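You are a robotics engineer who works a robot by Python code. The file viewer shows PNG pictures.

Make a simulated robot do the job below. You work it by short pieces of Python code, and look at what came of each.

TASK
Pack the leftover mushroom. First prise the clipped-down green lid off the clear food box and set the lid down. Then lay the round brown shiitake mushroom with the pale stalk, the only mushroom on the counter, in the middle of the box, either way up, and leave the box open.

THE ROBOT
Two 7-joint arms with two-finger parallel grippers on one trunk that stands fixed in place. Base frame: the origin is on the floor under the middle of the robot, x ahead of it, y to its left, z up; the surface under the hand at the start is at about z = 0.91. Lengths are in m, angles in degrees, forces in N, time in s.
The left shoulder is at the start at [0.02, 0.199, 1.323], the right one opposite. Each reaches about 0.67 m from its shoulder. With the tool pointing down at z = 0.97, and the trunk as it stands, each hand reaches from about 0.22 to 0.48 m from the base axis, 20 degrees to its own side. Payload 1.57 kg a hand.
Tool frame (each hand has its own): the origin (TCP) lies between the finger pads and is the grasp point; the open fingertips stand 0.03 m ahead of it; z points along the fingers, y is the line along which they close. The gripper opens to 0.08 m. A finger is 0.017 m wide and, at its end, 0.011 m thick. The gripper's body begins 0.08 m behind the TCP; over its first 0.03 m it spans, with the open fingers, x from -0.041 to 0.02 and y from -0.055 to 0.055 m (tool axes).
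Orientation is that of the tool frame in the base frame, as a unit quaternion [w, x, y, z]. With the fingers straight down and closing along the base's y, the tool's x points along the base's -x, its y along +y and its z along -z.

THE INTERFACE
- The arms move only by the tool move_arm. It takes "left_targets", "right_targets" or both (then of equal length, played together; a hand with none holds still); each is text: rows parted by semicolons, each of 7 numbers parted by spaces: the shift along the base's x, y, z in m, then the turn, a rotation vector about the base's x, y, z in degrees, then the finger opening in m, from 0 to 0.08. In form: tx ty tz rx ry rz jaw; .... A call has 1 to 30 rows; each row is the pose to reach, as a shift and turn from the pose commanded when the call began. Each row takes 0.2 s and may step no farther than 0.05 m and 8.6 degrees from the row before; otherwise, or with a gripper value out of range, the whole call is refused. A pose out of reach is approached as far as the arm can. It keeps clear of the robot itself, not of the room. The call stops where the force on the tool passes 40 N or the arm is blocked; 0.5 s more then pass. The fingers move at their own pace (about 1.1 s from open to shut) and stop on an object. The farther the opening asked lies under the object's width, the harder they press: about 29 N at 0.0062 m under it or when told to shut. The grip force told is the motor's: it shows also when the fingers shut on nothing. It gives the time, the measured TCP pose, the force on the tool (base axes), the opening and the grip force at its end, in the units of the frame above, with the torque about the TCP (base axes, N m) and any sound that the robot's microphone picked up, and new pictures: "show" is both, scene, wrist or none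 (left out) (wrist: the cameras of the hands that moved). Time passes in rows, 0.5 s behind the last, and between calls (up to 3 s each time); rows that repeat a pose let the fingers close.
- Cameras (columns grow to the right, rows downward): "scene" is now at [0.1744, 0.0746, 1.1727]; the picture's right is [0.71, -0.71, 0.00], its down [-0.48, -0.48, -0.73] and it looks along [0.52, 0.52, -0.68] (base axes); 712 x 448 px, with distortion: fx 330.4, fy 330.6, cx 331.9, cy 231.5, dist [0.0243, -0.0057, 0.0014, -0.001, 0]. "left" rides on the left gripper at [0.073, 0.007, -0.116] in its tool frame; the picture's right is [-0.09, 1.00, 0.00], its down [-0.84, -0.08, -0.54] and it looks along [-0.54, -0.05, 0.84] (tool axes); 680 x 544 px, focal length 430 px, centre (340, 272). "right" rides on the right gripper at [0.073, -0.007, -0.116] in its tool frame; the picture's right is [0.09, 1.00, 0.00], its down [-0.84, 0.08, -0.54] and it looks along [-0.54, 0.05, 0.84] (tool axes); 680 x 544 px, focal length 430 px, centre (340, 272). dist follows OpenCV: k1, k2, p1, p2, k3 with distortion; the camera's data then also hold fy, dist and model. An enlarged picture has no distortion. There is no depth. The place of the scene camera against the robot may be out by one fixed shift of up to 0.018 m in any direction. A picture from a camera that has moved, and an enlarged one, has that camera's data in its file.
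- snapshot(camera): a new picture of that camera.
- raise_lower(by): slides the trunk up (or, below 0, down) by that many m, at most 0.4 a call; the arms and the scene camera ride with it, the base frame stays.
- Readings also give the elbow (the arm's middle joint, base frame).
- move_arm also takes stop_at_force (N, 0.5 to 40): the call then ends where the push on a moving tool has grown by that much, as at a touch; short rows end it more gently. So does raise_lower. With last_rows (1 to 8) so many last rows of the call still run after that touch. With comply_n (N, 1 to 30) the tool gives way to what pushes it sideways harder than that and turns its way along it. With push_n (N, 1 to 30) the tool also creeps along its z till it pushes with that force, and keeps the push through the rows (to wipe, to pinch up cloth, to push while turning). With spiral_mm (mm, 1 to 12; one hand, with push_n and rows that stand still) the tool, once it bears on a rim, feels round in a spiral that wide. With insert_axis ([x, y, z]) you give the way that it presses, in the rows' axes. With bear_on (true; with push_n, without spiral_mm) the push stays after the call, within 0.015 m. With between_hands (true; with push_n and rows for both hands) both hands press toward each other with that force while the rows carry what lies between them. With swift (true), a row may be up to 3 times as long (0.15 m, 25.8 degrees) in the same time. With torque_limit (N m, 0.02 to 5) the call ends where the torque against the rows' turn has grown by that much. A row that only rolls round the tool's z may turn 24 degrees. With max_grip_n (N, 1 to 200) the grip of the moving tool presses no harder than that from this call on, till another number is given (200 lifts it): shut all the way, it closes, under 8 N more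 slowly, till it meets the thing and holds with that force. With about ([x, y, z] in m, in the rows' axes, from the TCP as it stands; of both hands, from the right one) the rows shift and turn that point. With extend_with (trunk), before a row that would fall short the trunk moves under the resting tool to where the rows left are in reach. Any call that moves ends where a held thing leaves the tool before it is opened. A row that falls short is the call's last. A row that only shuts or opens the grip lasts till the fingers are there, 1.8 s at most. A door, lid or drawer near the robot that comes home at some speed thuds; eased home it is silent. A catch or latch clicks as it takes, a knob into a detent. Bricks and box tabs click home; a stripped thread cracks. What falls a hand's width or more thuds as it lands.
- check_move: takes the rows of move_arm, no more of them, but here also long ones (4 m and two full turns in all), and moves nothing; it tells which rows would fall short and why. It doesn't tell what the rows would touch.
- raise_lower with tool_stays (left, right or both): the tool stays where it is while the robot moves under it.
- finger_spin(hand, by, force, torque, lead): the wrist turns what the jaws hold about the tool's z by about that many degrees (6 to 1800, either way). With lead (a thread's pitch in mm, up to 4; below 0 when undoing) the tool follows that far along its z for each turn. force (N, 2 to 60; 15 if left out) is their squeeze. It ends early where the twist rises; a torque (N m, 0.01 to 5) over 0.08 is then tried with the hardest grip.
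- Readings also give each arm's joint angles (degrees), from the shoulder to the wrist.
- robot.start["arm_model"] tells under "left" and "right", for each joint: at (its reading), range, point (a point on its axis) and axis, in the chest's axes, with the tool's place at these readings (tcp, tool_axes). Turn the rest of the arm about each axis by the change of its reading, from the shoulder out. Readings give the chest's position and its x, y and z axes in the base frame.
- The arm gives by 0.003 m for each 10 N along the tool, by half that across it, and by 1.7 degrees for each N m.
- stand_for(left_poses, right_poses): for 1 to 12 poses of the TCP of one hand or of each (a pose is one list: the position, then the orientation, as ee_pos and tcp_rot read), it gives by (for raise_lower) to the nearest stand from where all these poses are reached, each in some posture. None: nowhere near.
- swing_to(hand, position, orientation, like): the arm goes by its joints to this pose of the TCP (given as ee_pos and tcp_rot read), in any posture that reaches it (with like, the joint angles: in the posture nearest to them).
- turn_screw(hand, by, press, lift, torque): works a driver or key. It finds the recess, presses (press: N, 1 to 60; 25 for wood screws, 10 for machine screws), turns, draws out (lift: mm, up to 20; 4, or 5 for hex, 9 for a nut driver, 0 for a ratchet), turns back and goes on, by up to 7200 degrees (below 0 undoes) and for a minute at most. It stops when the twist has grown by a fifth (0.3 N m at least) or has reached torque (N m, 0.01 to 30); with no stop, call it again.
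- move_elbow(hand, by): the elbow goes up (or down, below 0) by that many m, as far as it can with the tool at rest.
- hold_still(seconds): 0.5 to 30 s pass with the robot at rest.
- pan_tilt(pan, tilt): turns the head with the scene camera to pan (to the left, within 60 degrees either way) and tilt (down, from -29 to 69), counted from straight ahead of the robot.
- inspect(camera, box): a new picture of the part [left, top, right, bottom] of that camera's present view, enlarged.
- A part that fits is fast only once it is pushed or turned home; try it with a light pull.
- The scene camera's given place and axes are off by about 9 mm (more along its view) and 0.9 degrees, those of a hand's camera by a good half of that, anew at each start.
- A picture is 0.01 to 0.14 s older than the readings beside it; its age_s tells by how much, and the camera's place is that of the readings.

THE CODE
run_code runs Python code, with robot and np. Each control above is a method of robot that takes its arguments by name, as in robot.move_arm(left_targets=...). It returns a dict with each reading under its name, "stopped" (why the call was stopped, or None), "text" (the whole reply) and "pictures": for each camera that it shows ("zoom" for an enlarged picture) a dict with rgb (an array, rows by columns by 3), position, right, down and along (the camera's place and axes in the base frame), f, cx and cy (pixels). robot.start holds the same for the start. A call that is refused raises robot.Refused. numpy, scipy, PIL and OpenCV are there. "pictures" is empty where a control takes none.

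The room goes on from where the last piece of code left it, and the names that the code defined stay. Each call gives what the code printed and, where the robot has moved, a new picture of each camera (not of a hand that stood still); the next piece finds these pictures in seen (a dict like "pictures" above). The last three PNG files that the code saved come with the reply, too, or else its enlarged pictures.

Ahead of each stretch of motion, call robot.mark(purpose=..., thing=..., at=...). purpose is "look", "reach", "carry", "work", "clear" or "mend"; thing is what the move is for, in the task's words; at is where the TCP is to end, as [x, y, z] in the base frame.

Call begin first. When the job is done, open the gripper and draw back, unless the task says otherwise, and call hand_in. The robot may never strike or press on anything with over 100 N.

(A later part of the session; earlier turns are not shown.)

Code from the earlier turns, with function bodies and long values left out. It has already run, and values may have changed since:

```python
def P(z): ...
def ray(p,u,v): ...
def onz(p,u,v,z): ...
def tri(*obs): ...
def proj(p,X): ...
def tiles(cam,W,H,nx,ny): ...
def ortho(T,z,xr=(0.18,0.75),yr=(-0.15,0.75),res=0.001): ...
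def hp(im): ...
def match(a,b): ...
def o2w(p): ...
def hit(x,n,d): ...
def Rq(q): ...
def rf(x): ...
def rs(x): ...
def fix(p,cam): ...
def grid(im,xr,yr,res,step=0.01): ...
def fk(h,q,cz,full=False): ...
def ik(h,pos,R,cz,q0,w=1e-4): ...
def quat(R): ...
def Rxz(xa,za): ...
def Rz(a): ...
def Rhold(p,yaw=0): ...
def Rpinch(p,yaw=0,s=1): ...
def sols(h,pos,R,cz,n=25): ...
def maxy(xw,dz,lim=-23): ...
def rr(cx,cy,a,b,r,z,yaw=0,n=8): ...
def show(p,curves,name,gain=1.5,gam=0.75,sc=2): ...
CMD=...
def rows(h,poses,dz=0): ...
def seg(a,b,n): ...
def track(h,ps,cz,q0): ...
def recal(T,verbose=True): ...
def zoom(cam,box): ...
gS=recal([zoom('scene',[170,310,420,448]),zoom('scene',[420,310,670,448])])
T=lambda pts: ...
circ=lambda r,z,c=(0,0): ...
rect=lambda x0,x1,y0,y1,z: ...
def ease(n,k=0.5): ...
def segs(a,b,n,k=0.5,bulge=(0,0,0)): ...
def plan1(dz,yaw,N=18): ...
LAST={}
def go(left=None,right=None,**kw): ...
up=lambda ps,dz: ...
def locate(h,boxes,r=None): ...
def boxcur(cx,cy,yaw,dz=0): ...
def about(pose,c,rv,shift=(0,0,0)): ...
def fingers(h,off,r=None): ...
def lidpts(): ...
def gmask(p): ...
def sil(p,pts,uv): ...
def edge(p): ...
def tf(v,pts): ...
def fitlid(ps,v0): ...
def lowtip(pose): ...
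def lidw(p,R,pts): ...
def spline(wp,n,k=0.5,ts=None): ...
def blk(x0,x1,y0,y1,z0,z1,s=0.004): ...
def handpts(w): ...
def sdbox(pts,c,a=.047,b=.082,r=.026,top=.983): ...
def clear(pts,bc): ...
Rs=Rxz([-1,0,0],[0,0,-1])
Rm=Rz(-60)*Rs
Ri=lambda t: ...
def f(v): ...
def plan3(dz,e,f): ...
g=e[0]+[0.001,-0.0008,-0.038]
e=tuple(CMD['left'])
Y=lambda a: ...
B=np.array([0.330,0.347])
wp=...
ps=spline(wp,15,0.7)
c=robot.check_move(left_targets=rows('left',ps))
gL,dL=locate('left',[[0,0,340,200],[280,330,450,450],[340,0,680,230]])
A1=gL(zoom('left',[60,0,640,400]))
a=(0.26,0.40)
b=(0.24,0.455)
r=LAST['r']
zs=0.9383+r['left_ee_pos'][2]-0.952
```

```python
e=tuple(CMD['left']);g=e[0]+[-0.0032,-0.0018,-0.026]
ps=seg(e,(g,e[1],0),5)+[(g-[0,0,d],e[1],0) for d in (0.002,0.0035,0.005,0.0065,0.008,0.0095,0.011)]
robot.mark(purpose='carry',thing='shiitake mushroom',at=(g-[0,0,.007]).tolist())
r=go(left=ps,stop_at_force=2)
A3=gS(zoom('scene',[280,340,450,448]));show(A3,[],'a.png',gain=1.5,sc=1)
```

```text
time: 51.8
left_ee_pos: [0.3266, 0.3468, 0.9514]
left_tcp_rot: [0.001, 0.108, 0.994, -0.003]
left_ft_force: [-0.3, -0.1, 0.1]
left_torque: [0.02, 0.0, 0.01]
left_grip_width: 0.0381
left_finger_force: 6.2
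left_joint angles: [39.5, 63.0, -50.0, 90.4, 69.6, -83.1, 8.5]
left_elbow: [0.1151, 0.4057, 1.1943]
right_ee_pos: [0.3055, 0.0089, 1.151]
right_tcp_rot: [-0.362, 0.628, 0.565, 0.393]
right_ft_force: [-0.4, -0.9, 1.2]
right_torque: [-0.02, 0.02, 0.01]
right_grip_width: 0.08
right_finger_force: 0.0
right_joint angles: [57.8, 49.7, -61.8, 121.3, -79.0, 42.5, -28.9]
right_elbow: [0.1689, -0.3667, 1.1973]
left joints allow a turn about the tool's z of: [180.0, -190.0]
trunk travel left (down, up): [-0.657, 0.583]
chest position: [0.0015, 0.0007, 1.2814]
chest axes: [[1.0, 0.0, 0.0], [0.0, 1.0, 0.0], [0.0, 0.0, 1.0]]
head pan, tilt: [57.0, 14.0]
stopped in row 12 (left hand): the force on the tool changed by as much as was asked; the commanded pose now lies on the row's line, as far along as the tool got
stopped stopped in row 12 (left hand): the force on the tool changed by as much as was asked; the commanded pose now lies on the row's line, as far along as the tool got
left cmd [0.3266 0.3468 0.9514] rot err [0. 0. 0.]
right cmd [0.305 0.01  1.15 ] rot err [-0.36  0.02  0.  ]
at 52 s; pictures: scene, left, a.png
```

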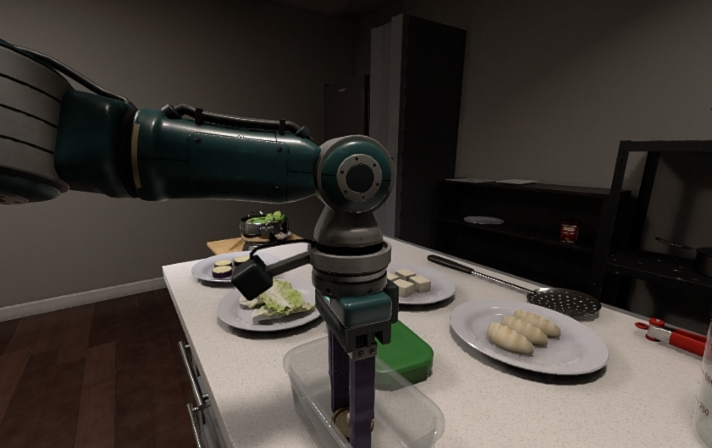

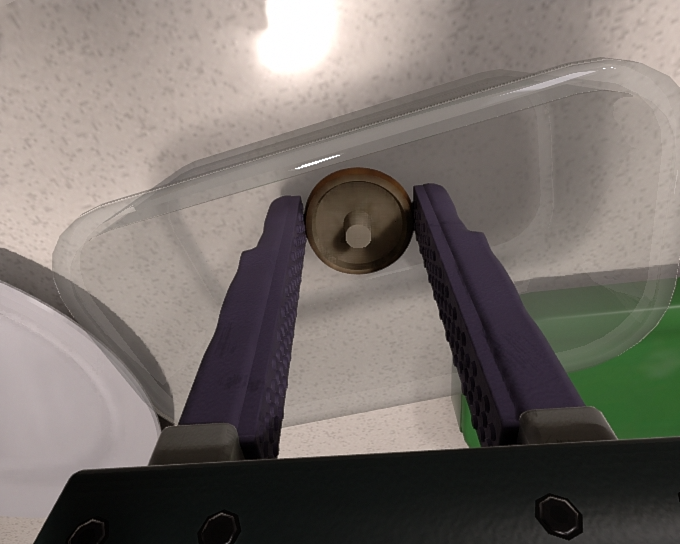

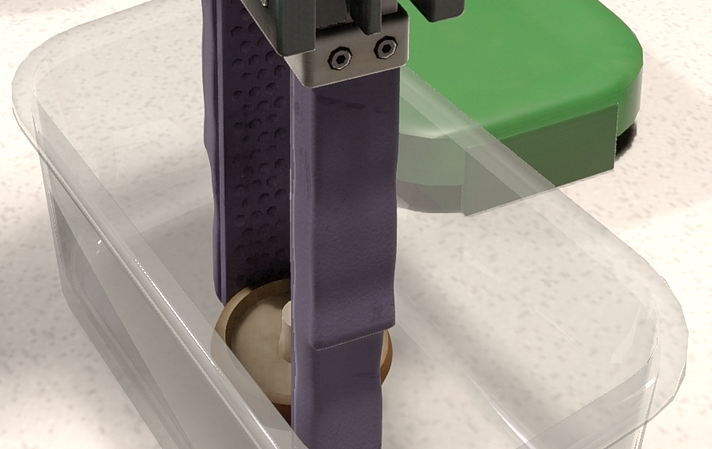

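```python
e=tuple(CMD['left'])
ps=[(e[0],e[1],0.056)]+spline([(e[0],e[1],0.056),(e[0]+[0,0,0.07],e[1],0.06),(e[0]+[-0.015,0.003,0.115],e[1],0.075),(e[0]+[-0.05,0.01,0.15],e[1],0.08)],9,0.7)
c=robot.check_move(left_targets=rows('left',ps));print(c['text'])
if 'every row' in c['text']:
    robot.mark(purpose='clear',thing='shiitake mushroom',at=ps[-1][0].tolist())
    r=go(left=ps)
```

```text
every row is in reach
time: 54.8
left_ee_pos: [0.276, 0.3565, 1.1019]
left_tcp_rot: [0.001, 0.107, 0.994, -0.003]
left_ft_force: [0.4, -0.2, 0.3]
left_torque: [-0.01, 0.01, -0.02]
left_grip_width: 0.0784
left_finger_force: 0.0
left_joint angles: [49.2, 81.7, -38.4, 111.5, 89.2, -102.0, 14.9]
left_elbow: [0.0734, 0.4338, 1.2622]
right_ee_pos: [0.3055, 0.0089, 1.1511]
right_tcp_rot: [-0.362, 0.628, 0.565, 0.393]
right_ft_force: [-1.2, 0.2, 0.4]
right_torque: [0.01, -0.04, -0.01]
right_grip_width: 0.08
right_finger_force: 0.1
right_joint angles: [57.8, 49.7, -61.8, 121.3, -79.0, 42.5, -28.9]
right_elbow: [0.1725, -0.3637, 1.2003]
left joints allow a turn about the tool's z of: [180.0, -150.0]
trunk travel left (down, up): [-0.657, 0.583]
chest position: [0.0015, 0.0007, 1.2815]
chest axes: [[1.0, 0.0, 0.0], [0.0, 1.0, 0.0], [0.0, 0.0, 1.0]]
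head pan, tilt: [57.0, 14.0]
stopped None
left cmd [0.2766 0.3568 1.1014] rot err [-0.    0.    0.11]
right cmd [0.305 0.01  1.15 ] rot err [-0.36  0.02  0.  ]
at 55 s; pictures: scene, left
```

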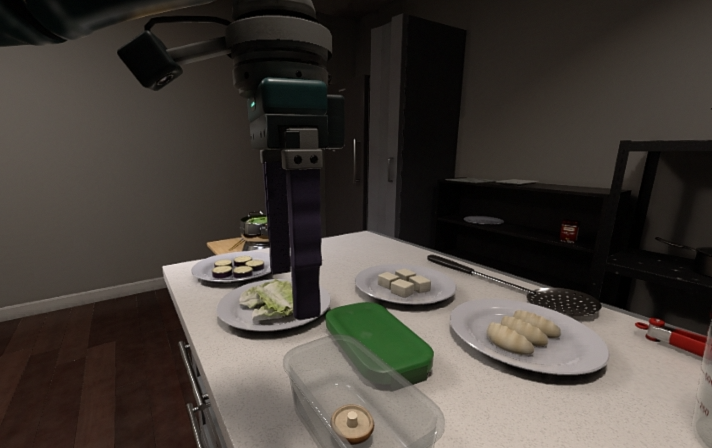

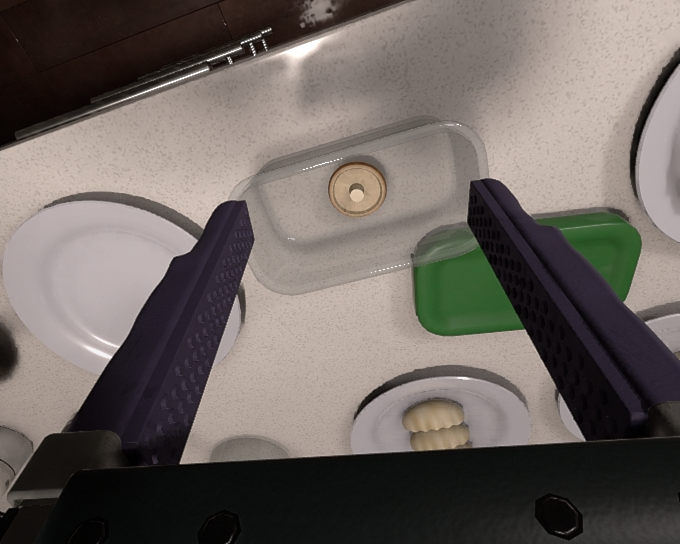

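```python
gL,dL=locate('left',[[200,60,520,330],[240,280,520,450]])
A1=gL(zoom('left',[200,80,520,330]))
g2=recal([zoom('scene',[170,310,420,448]),zoom('scene',[420,310,670,448])]);A3=g2(zoom('scene',[200,255,620,448]))
print('stalk',tri((gL(fix(seen['left'],'left')),357,195),(g2(fix(seen['scene'],'scene')),352,416)))
cur=[rr(.3295,.3452,0.0345,0.0705,0.018,0.9135,-0.8),rr(.3295,.3452,0.0455,0.081,0.026,0.972,-0.8),np.array(circ(.021,0.929,(.3295,.3452))),np.array(circ(.096,0.928,(0.367,0.131))),np.array(circ(.098,0.93,(0.37,0.63)))]
show(A1,cur,'a.png',gain=1,gam=1,sc=1);show(A3,cur[2:],'b.png',gain=1,gam=1,sc=2)
```

```text
recal 5025 [ 0.2 -1.  -0. ] [-0.02 -0.09  0.09] 0.12
left tip read [0.276  0.3563 1.0719] in map [0.2765 0.3553 1.072 ] map-read mm [ 0.5 -1.   0.1]
recal 5827 [-0.9 -2.5 -2.2] [-0.04 -0.05 -0.03] 0.12
stalk (array([0.3278, 0.3455, 0.9372]), [0.0001, 0.0001])
at 55 s; pictures: a.png, b.png
```

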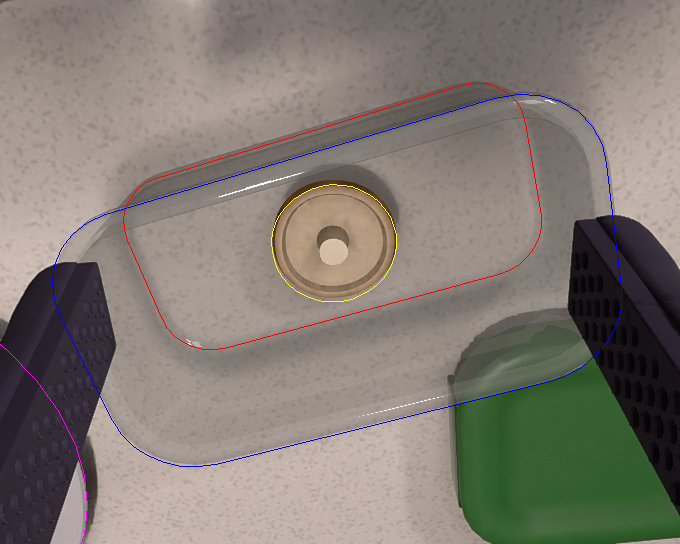

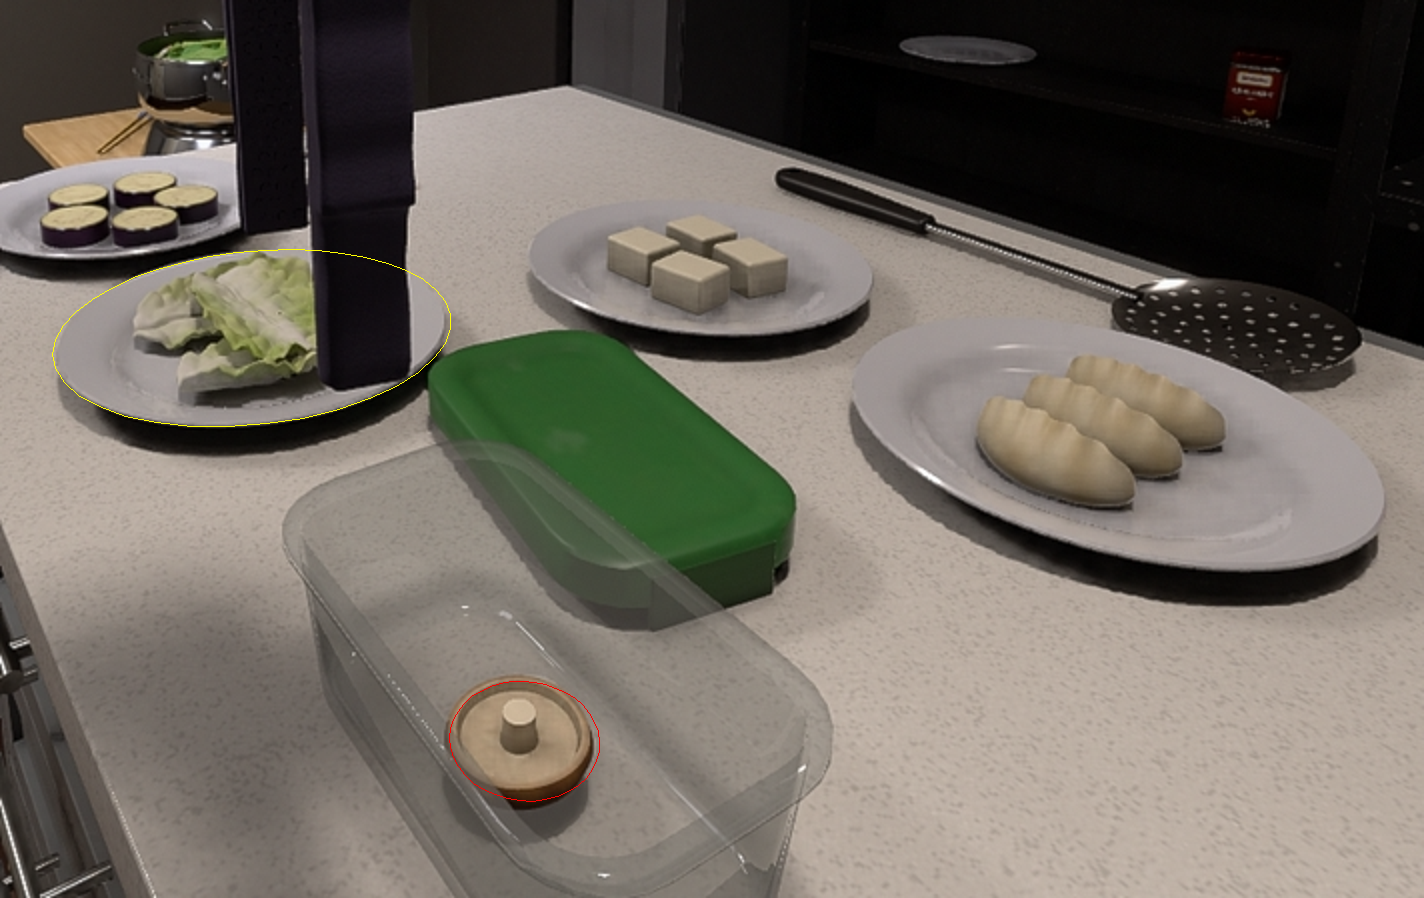

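Request:
hand_in()

```text
Handed in.
```

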